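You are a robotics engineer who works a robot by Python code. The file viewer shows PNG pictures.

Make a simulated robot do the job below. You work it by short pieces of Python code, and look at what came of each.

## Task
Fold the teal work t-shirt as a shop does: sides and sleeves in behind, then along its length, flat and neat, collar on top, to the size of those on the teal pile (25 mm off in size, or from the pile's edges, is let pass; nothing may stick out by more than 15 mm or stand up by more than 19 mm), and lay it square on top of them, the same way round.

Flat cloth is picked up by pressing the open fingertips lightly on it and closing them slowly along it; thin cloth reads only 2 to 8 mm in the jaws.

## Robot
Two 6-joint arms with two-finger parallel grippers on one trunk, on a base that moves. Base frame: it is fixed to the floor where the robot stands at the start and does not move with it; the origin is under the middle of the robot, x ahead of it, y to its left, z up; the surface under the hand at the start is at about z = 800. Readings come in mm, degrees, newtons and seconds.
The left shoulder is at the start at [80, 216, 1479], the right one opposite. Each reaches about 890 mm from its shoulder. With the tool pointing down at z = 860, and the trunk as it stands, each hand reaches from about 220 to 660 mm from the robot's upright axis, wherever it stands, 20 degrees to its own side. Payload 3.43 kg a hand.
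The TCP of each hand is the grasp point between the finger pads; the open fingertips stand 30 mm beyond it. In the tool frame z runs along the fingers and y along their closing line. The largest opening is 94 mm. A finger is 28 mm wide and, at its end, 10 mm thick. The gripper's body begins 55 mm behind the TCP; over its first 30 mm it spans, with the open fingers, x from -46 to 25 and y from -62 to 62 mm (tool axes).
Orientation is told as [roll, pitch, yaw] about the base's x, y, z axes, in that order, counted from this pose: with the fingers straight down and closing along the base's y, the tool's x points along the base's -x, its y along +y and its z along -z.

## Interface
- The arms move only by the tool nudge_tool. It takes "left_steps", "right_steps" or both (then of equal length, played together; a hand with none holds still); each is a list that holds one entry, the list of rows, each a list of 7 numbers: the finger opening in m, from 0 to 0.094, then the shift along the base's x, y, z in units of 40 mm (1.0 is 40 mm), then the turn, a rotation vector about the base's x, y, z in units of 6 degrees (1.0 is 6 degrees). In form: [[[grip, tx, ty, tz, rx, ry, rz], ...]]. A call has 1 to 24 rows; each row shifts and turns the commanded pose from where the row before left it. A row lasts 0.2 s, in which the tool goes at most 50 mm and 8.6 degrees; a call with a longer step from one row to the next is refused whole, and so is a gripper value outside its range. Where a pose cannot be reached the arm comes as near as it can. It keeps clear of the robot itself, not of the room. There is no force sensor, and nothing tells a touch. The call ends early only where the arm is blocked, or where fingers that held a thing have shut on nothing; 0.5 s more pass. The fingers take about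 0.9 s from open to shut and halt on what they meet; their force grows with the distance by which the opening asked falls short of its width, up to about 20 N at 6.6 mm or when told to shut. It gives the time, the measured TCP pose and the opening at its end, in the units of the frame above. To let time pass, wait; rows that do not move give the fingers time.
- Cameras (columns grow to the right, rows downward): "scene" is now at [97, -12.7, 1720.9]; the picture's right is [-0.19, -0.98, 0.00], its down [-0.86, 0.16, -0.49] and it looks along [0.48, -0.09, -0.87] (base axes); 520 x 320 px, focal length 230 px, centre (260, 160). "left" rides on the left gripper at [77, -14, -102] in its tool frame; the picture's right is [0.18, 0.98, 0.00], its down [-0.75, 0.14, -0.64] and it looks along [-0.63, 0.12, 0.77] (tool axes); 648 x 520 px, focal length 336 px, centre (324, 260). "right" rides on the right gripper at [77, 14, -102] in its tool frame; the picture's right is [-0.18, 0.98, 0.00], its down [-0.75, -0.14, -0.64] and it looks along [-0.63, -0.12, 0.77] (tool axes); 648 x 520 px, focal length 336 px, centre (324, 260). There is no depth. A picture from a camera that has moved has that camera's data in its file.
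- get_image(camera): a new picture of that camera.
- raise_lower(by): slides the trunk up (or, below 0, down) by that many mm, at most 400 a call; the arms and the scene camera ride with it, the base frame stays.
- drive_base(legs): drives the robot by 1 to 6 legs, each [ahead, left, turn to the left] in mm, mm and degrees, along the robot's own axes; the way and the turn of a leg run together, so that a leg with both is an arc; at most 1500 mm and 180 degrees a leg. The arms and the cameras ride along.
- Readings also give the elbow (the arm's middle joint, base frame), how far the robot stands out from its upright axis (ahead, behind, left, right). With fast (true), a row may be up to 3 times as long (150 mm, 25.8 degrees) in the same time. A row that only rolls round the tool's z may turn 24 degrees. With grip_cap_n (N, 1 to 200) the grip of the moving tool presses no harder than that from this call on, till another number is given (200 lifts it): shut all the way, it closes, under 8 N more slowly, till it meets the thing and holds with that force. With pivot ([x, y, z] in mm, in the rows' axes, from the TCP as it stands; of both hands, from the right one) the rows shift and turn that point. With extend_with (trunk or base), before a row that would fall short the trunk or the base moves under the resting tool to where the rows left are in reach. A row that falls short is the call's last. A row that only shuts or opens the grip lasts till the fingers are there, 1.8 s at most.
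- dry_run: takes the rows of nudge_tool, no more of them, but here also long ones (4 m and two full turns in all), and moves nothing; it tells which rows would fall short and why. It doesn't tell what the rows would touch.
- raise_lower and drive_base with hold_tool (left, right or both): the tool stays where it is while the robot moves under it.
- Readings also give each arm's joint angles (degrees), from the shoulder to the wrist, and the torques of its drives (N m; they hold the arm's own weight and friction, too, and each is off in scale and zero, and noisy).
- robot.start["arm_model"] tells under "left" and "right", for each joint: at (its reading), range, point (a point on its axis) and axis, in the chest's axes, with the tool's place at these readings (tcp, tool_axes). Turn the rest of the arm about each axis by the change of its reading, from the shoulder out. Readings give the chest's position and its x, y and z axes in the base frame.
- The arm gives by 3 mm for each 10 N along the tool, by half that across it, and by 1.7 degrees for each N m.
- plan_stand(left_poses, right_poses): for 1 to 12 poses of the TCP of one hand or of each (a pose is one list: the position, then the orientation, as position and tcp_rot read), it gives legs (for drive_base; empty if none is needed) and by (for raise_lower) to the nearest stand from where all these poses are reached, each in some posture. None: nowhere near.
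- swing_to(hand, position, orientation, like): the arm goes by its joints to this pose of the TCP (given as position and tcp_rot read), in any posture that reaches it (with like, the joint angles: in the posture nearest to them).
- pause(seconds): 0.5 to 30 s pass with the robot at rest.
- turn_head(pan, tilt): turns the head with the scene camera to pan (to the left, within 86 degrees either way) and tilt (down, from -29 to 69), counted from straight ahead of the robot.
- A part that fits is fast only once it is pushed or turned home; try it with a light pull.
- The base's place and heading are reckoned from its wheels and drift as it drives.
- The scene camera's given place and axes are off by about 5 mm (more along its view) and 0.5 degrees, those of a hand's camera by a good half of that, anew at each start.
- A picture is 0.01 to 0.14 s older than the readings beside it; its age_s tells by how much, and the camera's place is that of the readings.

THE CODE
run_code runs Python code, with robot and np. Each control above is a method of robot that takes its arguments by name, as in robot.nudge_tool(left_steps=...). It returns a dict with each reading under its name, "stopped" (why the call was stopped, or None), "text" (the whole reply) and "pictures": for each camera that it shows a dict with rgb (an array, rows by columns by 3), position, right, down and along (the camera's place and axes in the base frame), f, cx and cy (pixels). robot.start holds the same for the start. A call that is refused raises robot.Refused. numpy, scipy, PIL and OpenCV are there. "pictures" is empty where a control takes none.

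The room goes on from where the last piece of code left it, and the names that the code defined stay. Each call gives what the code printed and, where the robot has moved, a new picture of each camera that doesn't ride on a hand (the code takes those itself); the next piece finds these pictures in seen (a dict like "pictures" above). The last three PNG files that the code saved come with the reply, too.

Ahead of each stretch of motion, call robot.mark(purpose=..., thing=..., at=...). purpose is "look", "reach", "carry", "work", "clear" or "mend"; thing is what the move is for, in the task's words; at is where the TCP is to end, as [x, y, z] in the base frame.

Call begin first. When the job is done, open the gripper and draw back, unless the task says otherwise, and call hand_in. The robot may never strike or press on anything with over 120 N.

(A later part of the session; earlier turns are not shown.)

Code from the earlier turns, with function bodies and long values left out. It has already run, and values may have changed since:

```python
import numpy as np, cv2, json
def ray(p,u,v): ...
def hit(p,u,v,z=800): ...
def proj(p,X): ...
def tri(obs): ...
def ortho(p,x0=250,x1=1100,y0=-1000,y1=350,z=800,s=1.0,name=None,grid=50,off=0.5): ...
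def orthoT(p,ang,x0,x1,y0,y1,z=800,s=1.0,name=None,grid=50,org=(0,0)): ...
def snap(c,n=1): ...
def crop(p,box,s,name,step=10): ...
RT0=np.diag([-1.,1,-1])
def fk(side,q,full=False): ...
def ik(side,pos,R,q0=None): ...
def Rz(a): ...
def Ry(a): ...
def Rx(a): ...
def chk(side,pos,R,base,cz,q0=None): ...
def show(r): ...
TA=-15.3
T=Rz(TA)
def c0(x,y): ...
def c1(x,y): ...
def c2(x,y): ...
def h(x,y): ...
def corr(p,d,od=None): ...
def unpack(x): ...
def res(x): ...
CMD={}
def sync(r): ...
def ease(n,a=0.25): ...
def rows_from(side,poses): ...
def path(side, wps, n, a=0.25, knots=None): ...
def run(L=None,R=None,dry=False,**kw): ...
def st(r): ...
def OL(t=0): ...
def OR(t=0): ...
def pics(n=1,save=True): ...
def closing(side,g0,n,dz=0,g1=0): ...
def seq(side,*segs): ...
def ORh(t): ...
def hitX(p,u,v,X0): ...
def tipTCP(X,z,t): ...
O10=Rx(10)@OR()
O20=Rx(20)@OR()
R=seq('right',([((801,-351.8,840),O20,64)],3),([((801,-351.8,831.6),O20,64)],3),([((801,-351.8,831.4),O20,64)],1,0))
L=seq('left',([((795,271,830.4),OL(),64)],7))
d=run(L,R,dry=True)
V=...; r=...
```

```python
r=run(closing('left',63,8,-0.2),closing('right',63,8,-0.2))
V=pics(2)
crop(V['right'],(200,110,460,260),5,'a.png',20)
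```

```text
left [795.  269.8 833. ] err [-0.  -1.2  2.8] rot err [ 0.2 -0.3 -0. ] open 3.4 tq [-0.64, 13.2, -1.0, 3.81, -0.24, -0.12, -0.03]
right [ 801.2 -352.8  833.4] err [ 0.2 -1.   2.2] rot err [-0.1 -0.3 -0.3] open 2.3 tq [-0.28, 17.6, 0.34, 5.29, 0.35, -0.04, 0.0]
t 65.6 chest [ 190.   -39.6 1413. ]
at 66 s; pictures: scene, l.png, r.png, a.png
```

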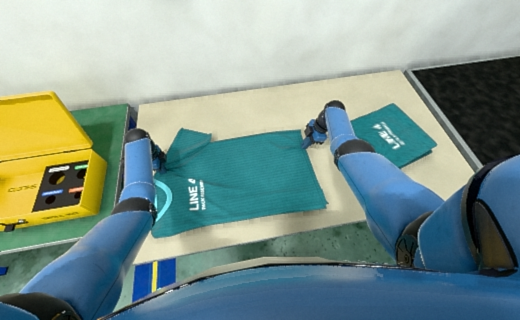

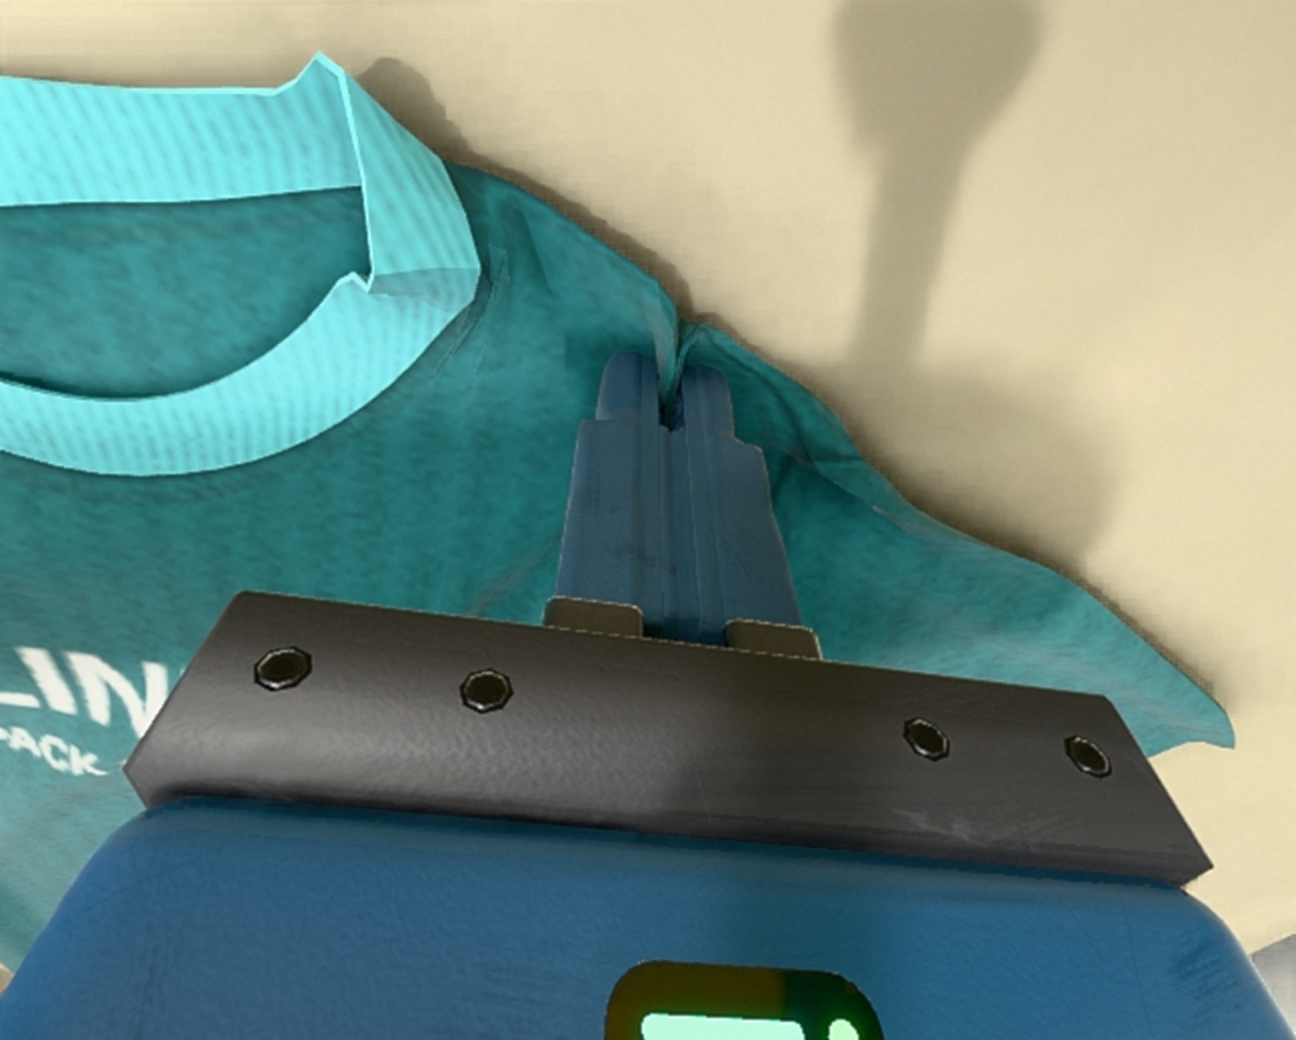

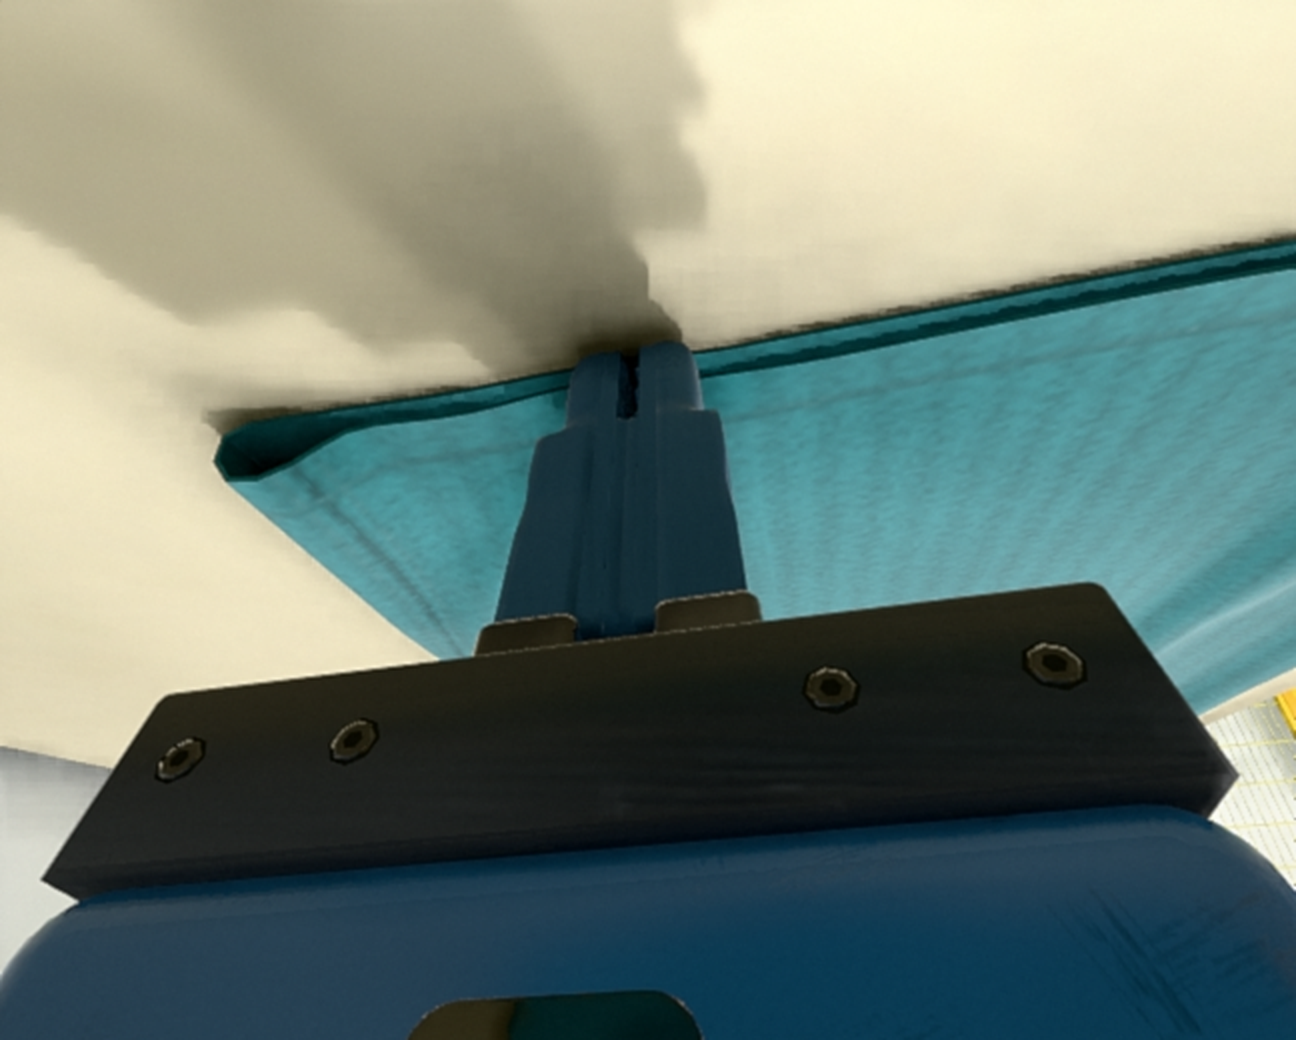

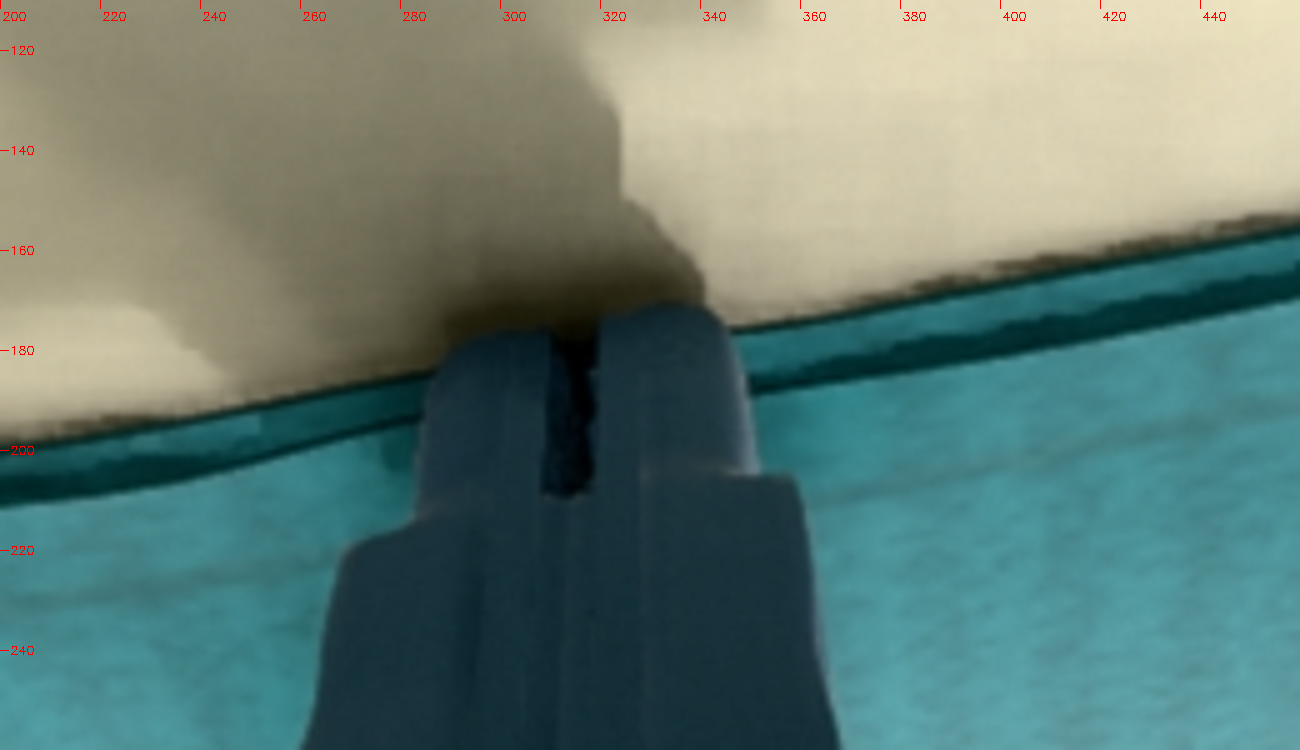

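```python
robot.mark(purpose='mend',thing='teal work t-shirt, hem: grip both layers',at=list(T@np.array([801,-342,832.])))
R=seq('right',([((801,-349,838),Rx(17)@OR(),0),((801,-329,838),O10,0)],5),([((801,-328,838.5),O10,64)],5,0),([((801,-328,839),O10,64)],1,0),([((801,-340,843),O10,64)],3))
r=run(None,R)
V=pics(2)
orthoT(V['right'],TA,680,940,-400,-260,z=802,s=4,name='b.png',grid=20)
```

```text
left [795.2 269.9 832.9] err [ 0.2 -1.1  2.7] rot err [ 0.2 -0.3 -0. ] open 3.4 tq [-0.58, 13.5, -1.35, 3.47, -0.19, 0.06, 0.03]
right [ 800.9 -340.4  843.6] err [-0.1 -0.4  0.6] rot err [ 0.  -0.3 -0.2] open 64.4 tq [0.26, 18.25, 0.28, 7.39, 0.17, -0.14, 0.05]
t 69.9 chest [ 190.6  -39.7 1413. ]
at 70 s; pictures: scene, l.png, r.png, b.png
```

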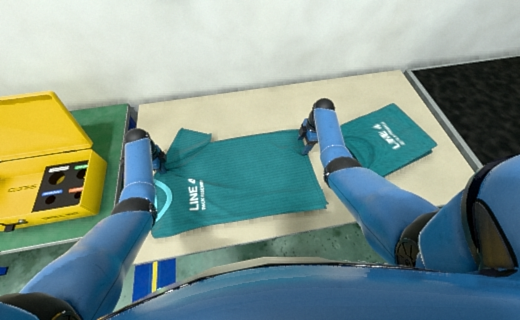

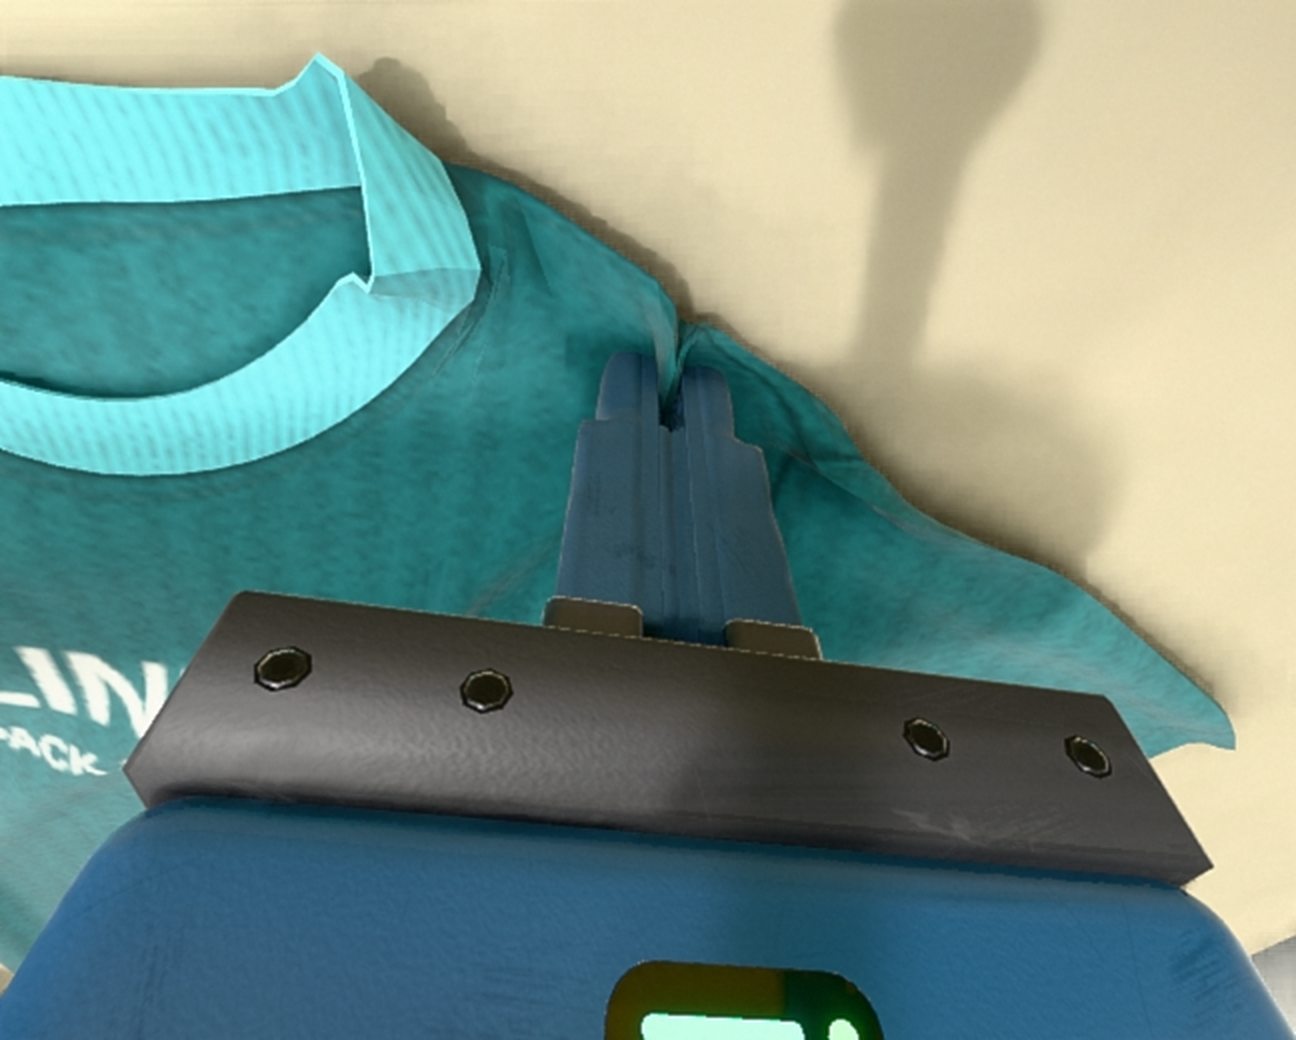

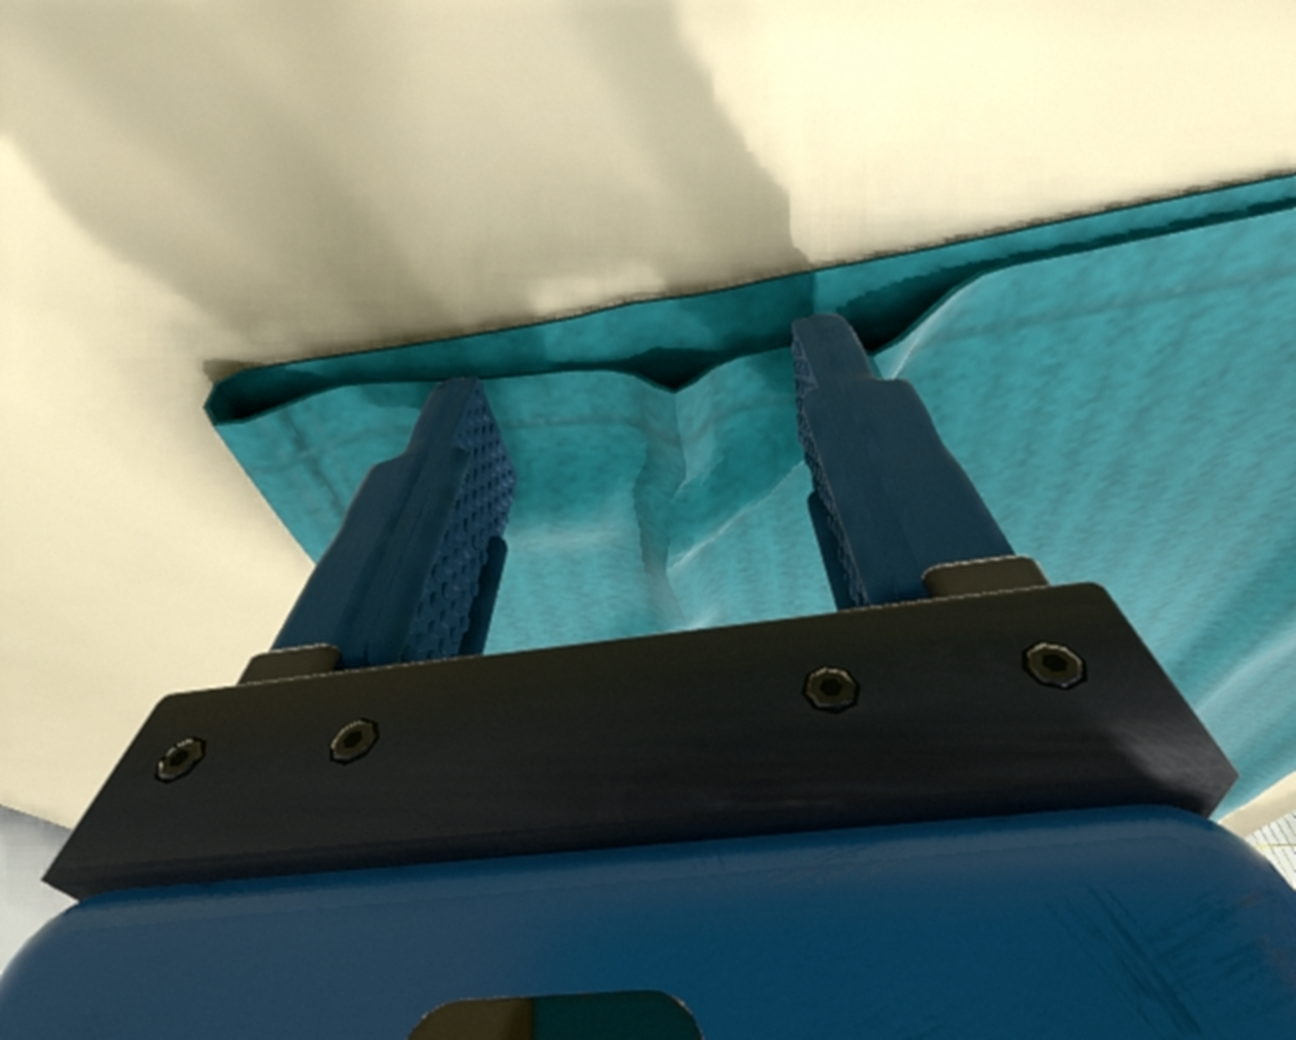

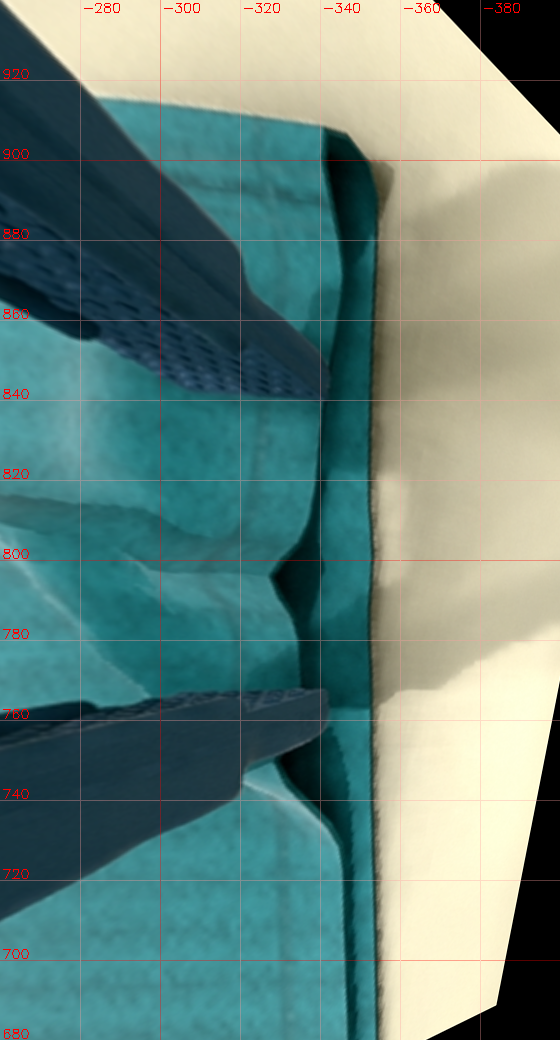

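```python
R=seq('right',([((801,-341.8,831),O10,64)],4),([((801,-341.5,830.6),O10,64)],1,0),([((801,-341,830.4),O10,0)],10,0))
r=run(None,R)
V=pics(2)
crop(V['right'],(200,110,460,260),5,'a.png',20)
```

```text
left [794.9 269.9 833. ] err [-0.1 -1.1  2.8] rot err [ 0.1 -0.3 -0. ] open 3.4 tq [0.41, 12.74, -1.17, 3.49, -0.37, -0.23, -0.01]
right [ 801.7 -342.1  833.5] err [ 0.7 -1.1  3.1] rot err [-0.2  0.1  0. ] open 6.9 tq [0.75, 16.22, 0.49, 5.63, -0.05, 0.17, 0.0]
t 79.6 chest [ 189.9  -39.2 1413. ]
at 80 s; pictures: scene, l.png, r.png, a.png
```

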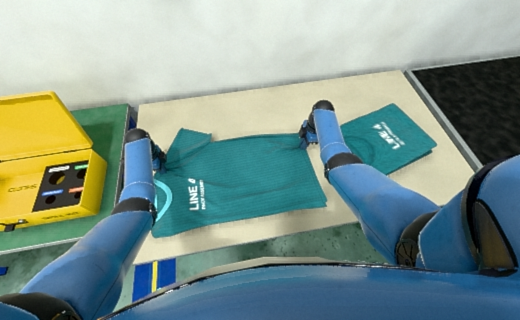

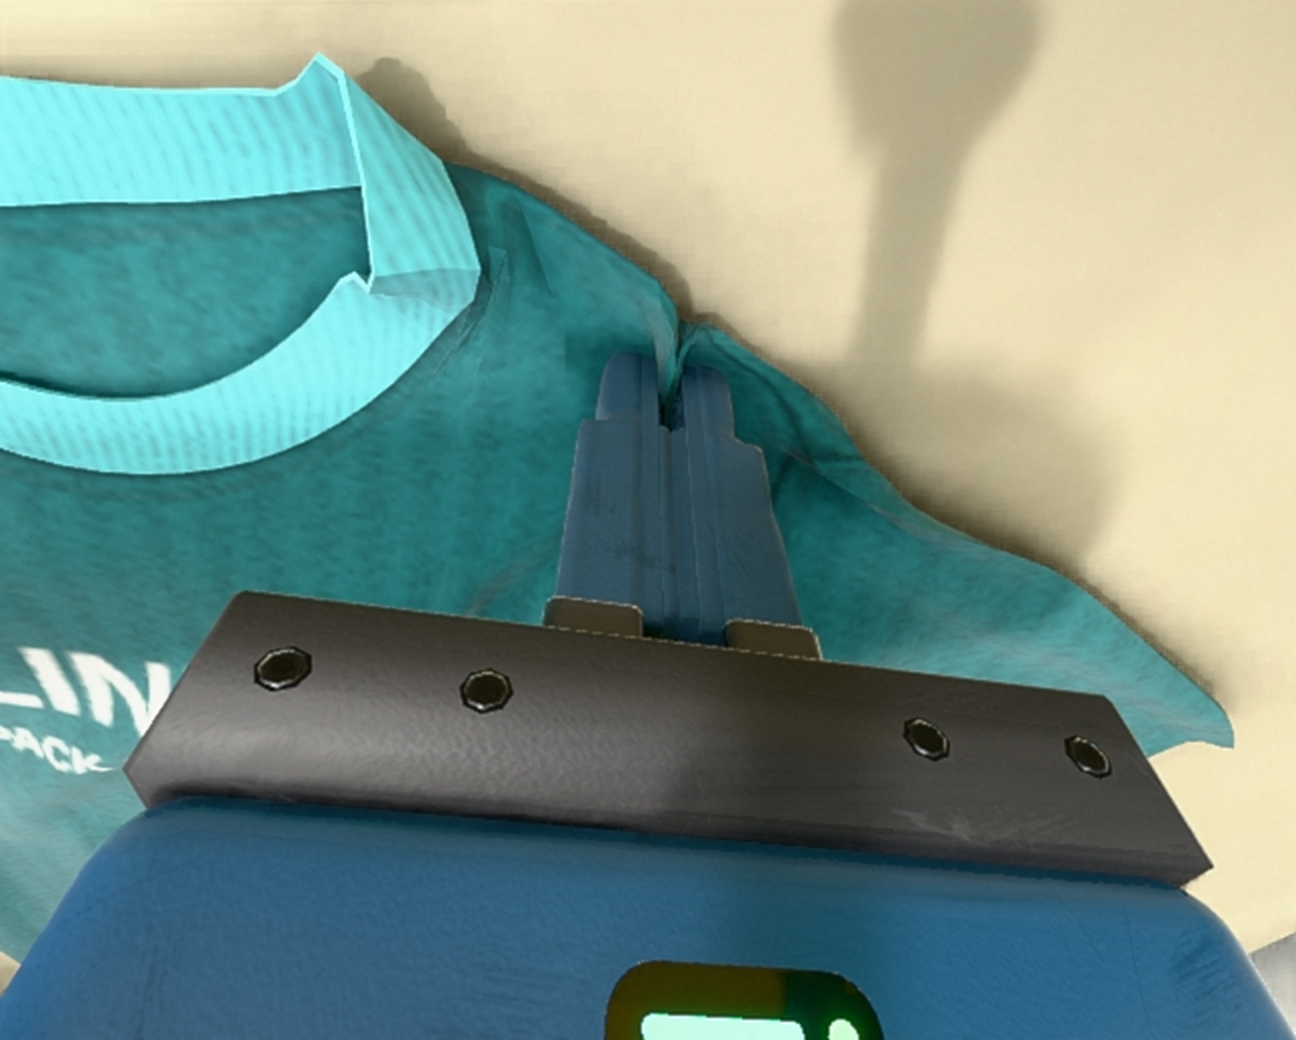

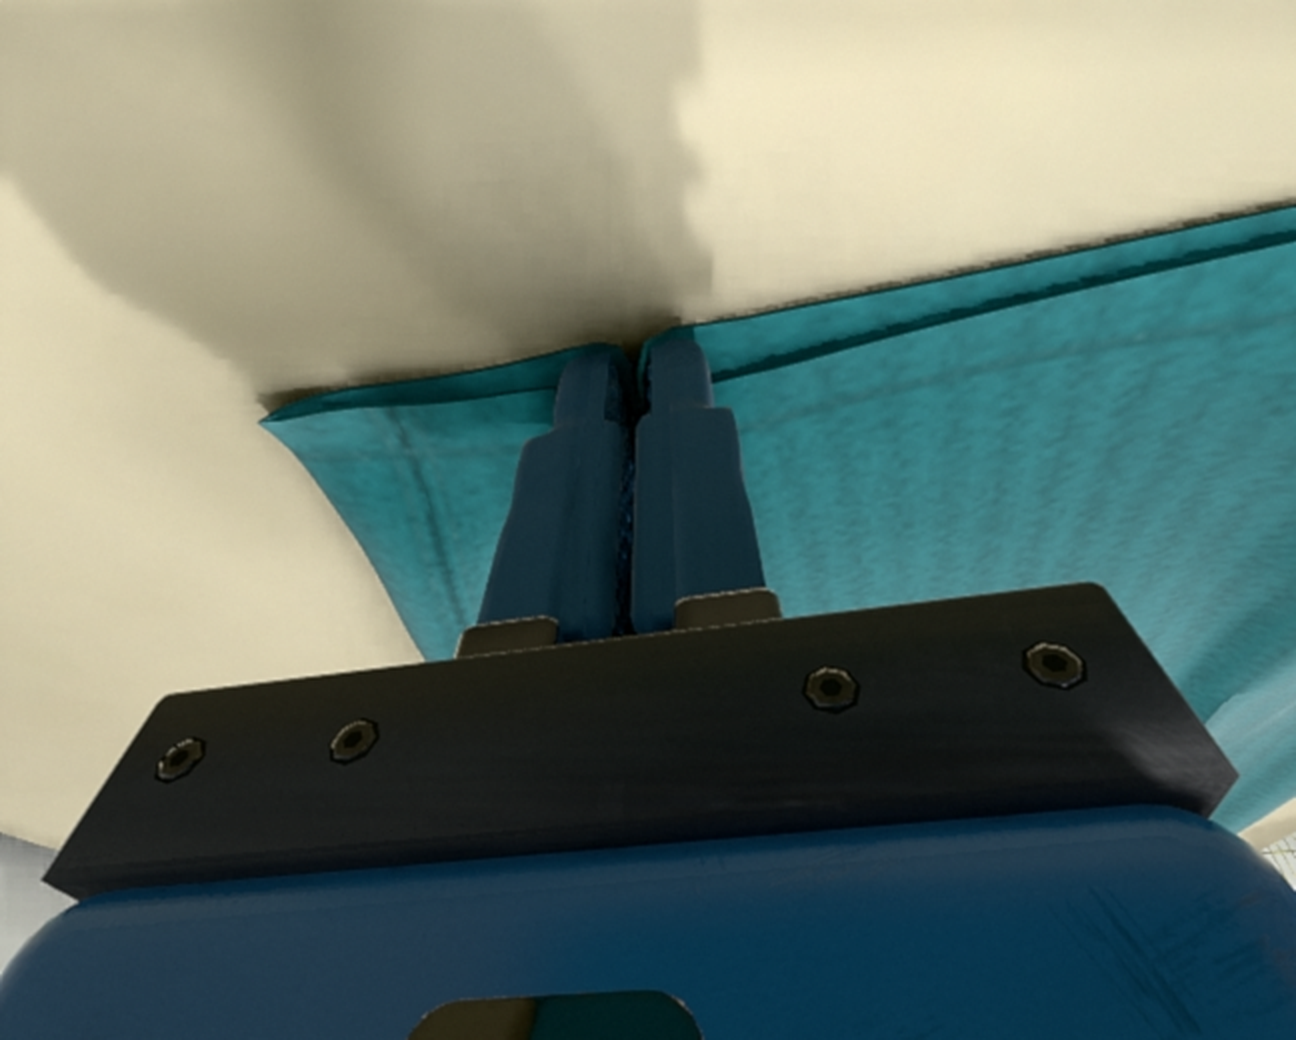

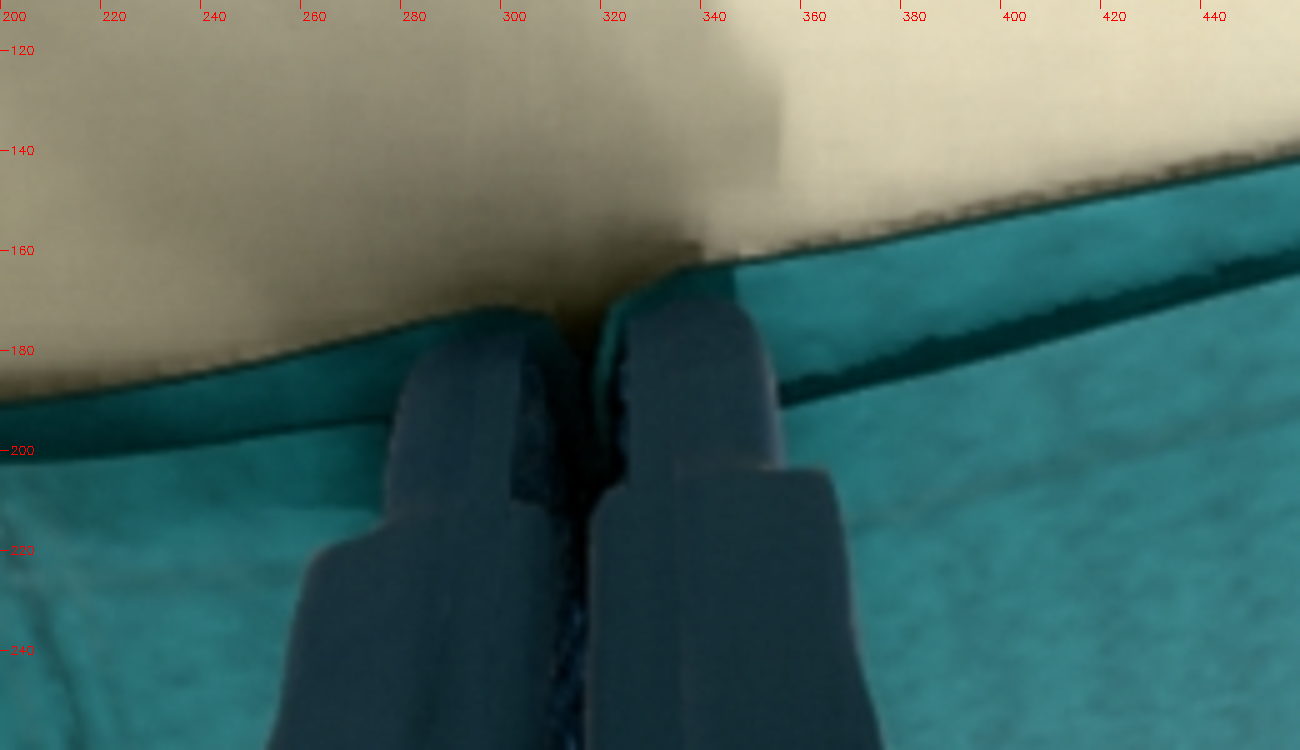

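```python
V=pics(3,save=False)
orthoT(V['scene'],TA,380,1100,-500,450,z=805,s=1.5,name='o1.png')
W=[(770,862,0),(690,945,6),(610,1012,15),(545,1052,22)]
L=path('left',[((x,273,z),OL(t),0) for x,z,t in W],20,0.2)
R=path('right',[((x+4,-347,z+1),ORh(t),0) for x,z,t in W],20,0.2)
d=run(L,R,dry=True)
```

```text
right hand would fall short: row 16, 20 (row 16: joint 5 at its end (1 is at the shoulder); short by 22.0 mm and 2.0 degrees; the last pose is in reach with the trunk moved by 50.0 mm; with extend_with the robot looks for a place from which the rows are in reach)
at 80 s; pictures: scene, o1.png
```

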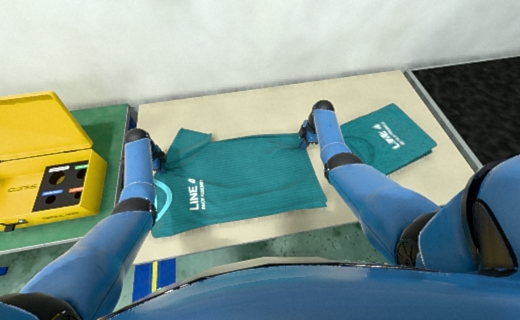

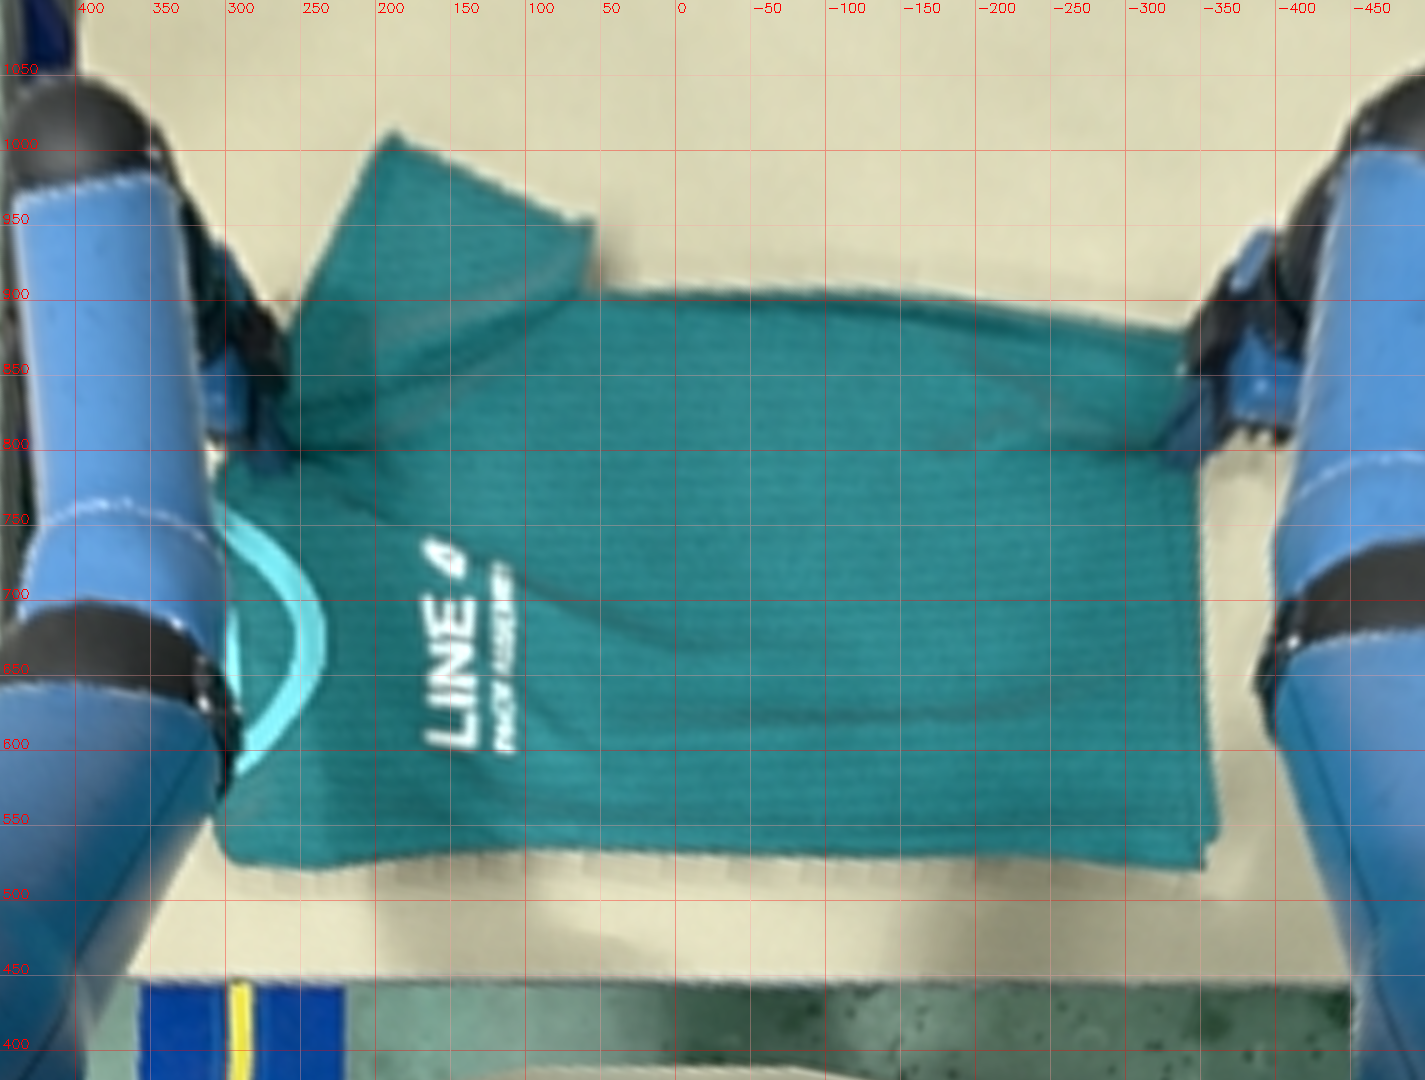

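```python
base=(191,-39.5,0);cz=1413
def ORt(t,u): return Ry(-t)@Rx(u)@Rz(90)@RT0
for X,z in [(690,945),(650,980),(610,1012),(570,1040),(550,1050),(535,1050)]:
    out=[]
    for u in (0,5,10):
        out.append([t for t in range(-10,45,2) if chk('right',(X+4,-347,z+1),ORt(t,u),base,cz)[1]<.1])
    print(X,z,[(o[0],o[-1]) if o else None for o in out],chk('right',(X+4,-347,z+1),ORt(26,0),base,cz)[0])
```

```text
690 945 [(-4, 44), (-4, 44), (-2, 44)] [  15.4   -0.1    0.   111.2    6.7  -85.9 -104.4]
650 980 [(6, 44), (8, 44), (8, 44)] [  17.4   -4.3    0.   122.3    7.5  -93.  -105.3]
610 1012 [(14, 44), (14, 44), (16, 44)] [  19.9   -8.     0.   132.2    8.7  -99.5 -106.6]
570 1040 [(20, 44), (20, 44), (22, 44)] [  23.3  -11.4    0.   141.2   10.4 -105.4 -108.4]
550 1050 [(22, 44), (22, 44), (24, 44)] [  25.4  -13.4    0.   145.    11.4 -107.5 -109.7]
535 1050 [(22, 26), (24, 44), (26, 44)] [  27.3  -15.8    0.   146.9   12.1 -107.3 -111.2]
at 80 s; pictures: none, as the robot has not moved
```

```python
robot.mark(purpose='work',thing='teal work t-shirt: fold far side and sleeve behind',at=list(T@np.array([780,274,836.])))
W=[(770,862,1),(688,945,11),(605,1012,22),(540,1050,29)]
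L=path('left',[((x,273,z),OL(t),0) for x,z,t in W],20,0.2)
R=path('right',[((x+4,-347,z+1),ORt(t,8),0) for x,z,t in W],20,0.2)
d=run(L,R,dry=True)
if 'every row' in d['text']:
    r=run(L,R)
    V=pics(2)
    crop(V['scene'],(90,80,400,280),5,'a.png',20)
```

```text
every row is in reach
left [ 541.5  273.2 1049.4] err [ 1.5  0.2 -0.6] rot err [-0.1  0.4 -0.1] open 3.2 tq [-1.32, 3.4, -1.18, 4.18, -0.07, 0.9, 0.01]
right [ 544.1 -347.5 1051.4] err [ 0.1 -0.5  0.4] rot err [-0.   0.2  0. ] open 3.5 tq [0.31, 4.23, 0.49, 6.96, 0.17, 0.6, 0.04]
t 84.1 chest [ 191.1  -39.3 1413. ]
at 85 s; pictures: scene, l.png, r.png, a.png
```

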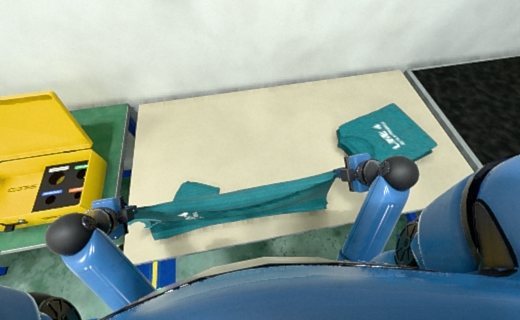

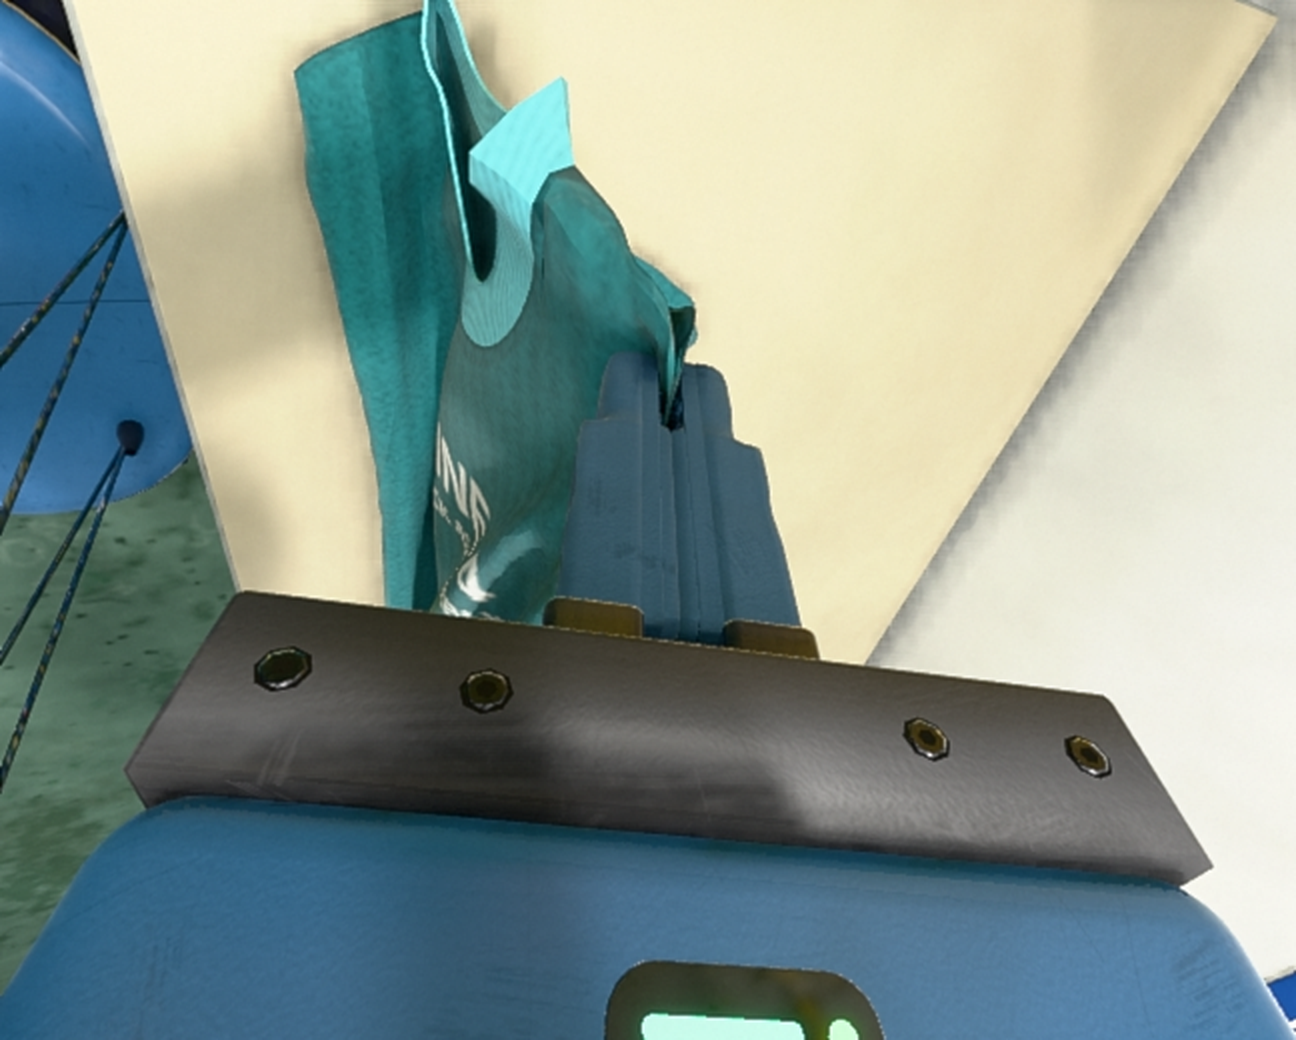

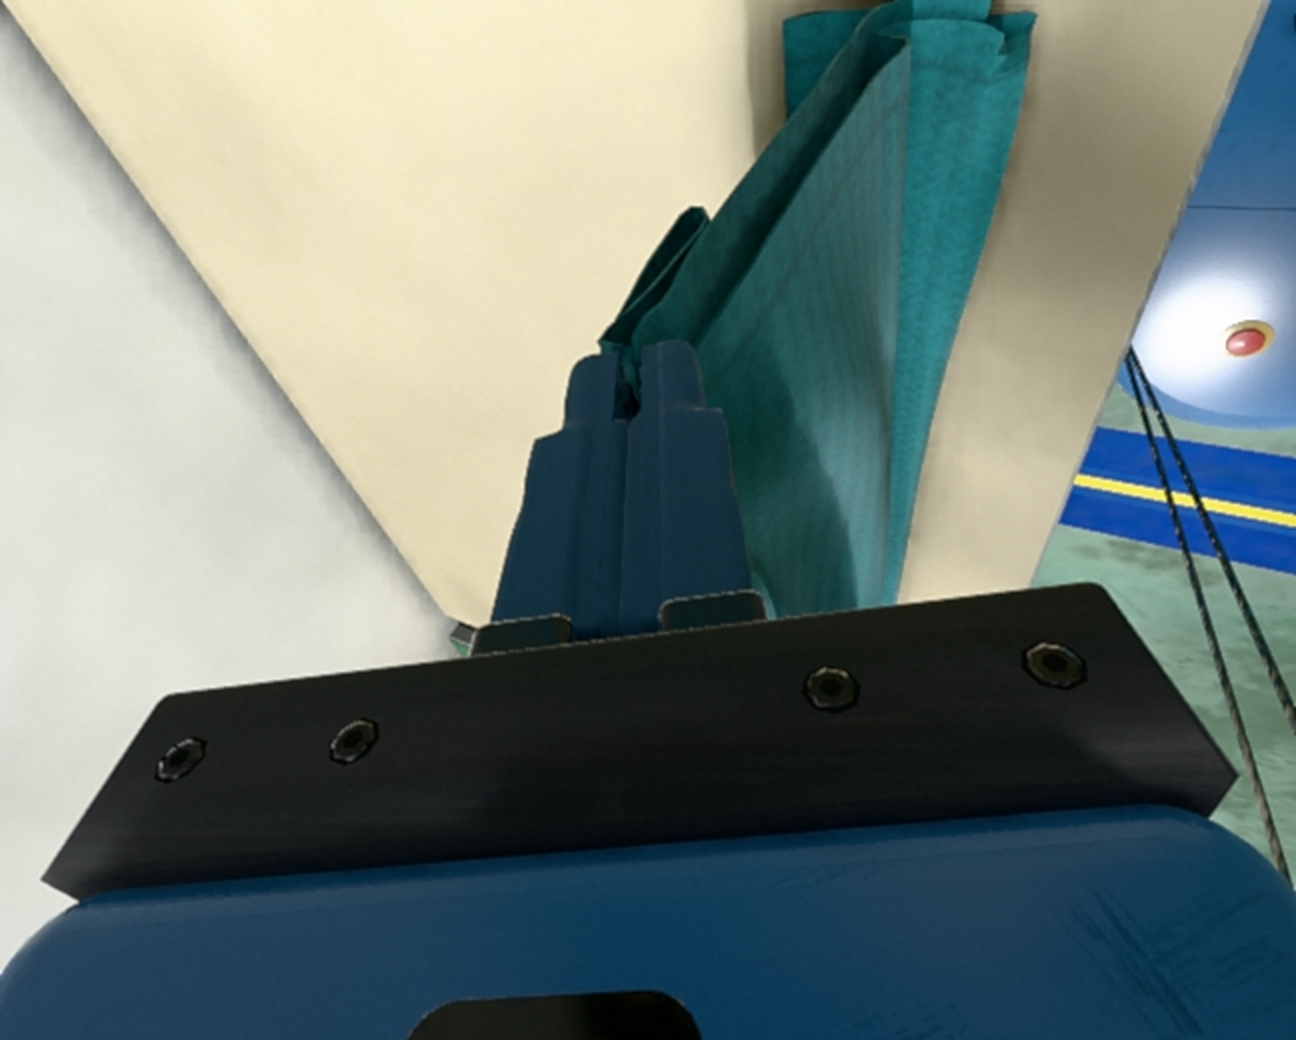

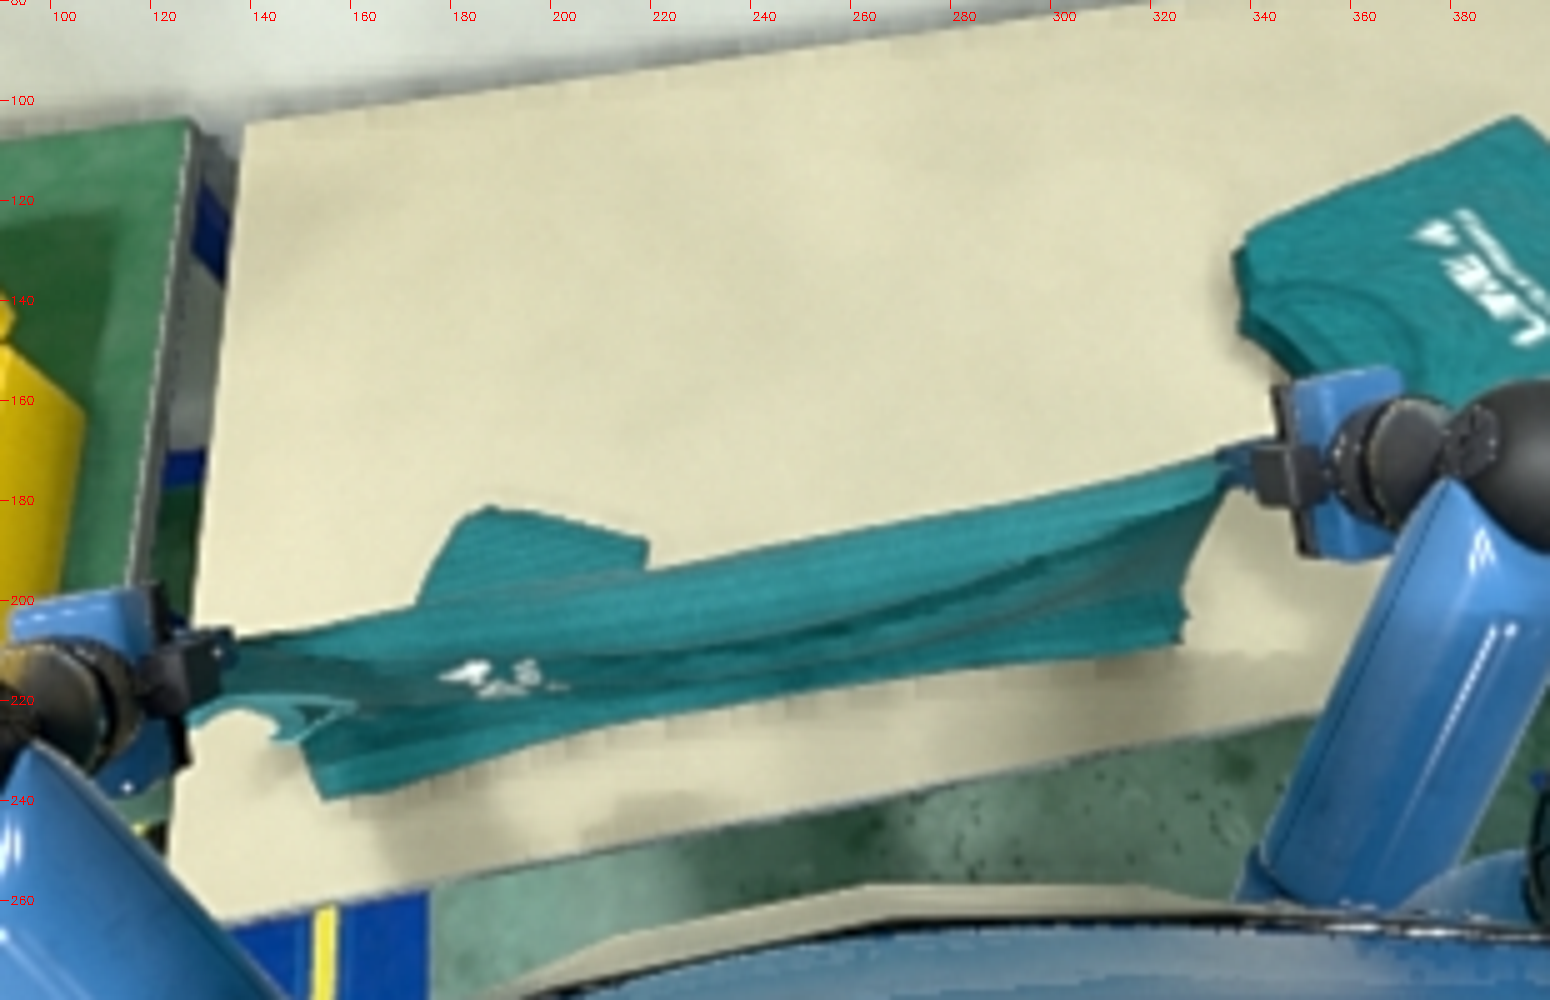

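```python
for xy in [(490,506),(648,541),(420,600),(323,798),(1180,643),(650,722)]:
    print(xy,T.T@hit(V['scene'],90+xy[0]/5,80+xy[1]/5,803))
for xy in [(690,303),(697,338),(636,256),(295,72)]:
    print(xy,T.T@hit(V['left'],xy[0]/2,xy[1]/2,803))
for xy in [(783,20),(1035,14),(697,207)]:
    print(xy,T.T@hit(V['right'],xy[0]/2,xy[1]/2,803))
crop(V['left'],(240,60,400,230),7,'a.png',20)
crop(V['right'],(260,60,420,230),7,'b.png',20)
print(T.T@V['left']['position'])
```

```text
(490, 506) [730.7 169.5 803. ]
(648, 541) [675.3  45.2 803. ]
(420, 600) [659.2 226.2 803. ]
(323, 798) [520.1 295.4 803. ]
(1180, 643) [ 514.  -347.5  803. ]
(650, 722) [530.2  58.2 803. ]
(690, 303) [723.1 190.1 803. ]
(697, 338) [735.1 165.9 803. ]
(636, 256) [679.  219.2 803. ]
(295, 72) [516.4 289.4 803. ]
(783, 20) [ 606.7 -357.6  803. ]
(1035, 14) [ 513.1 -352.7  803. ]
(697, 207) [ 657.  -278.8  803. ]
[ 480.1  348.9 1130. ]
at 85 s; pictures: a.png, b.png
```

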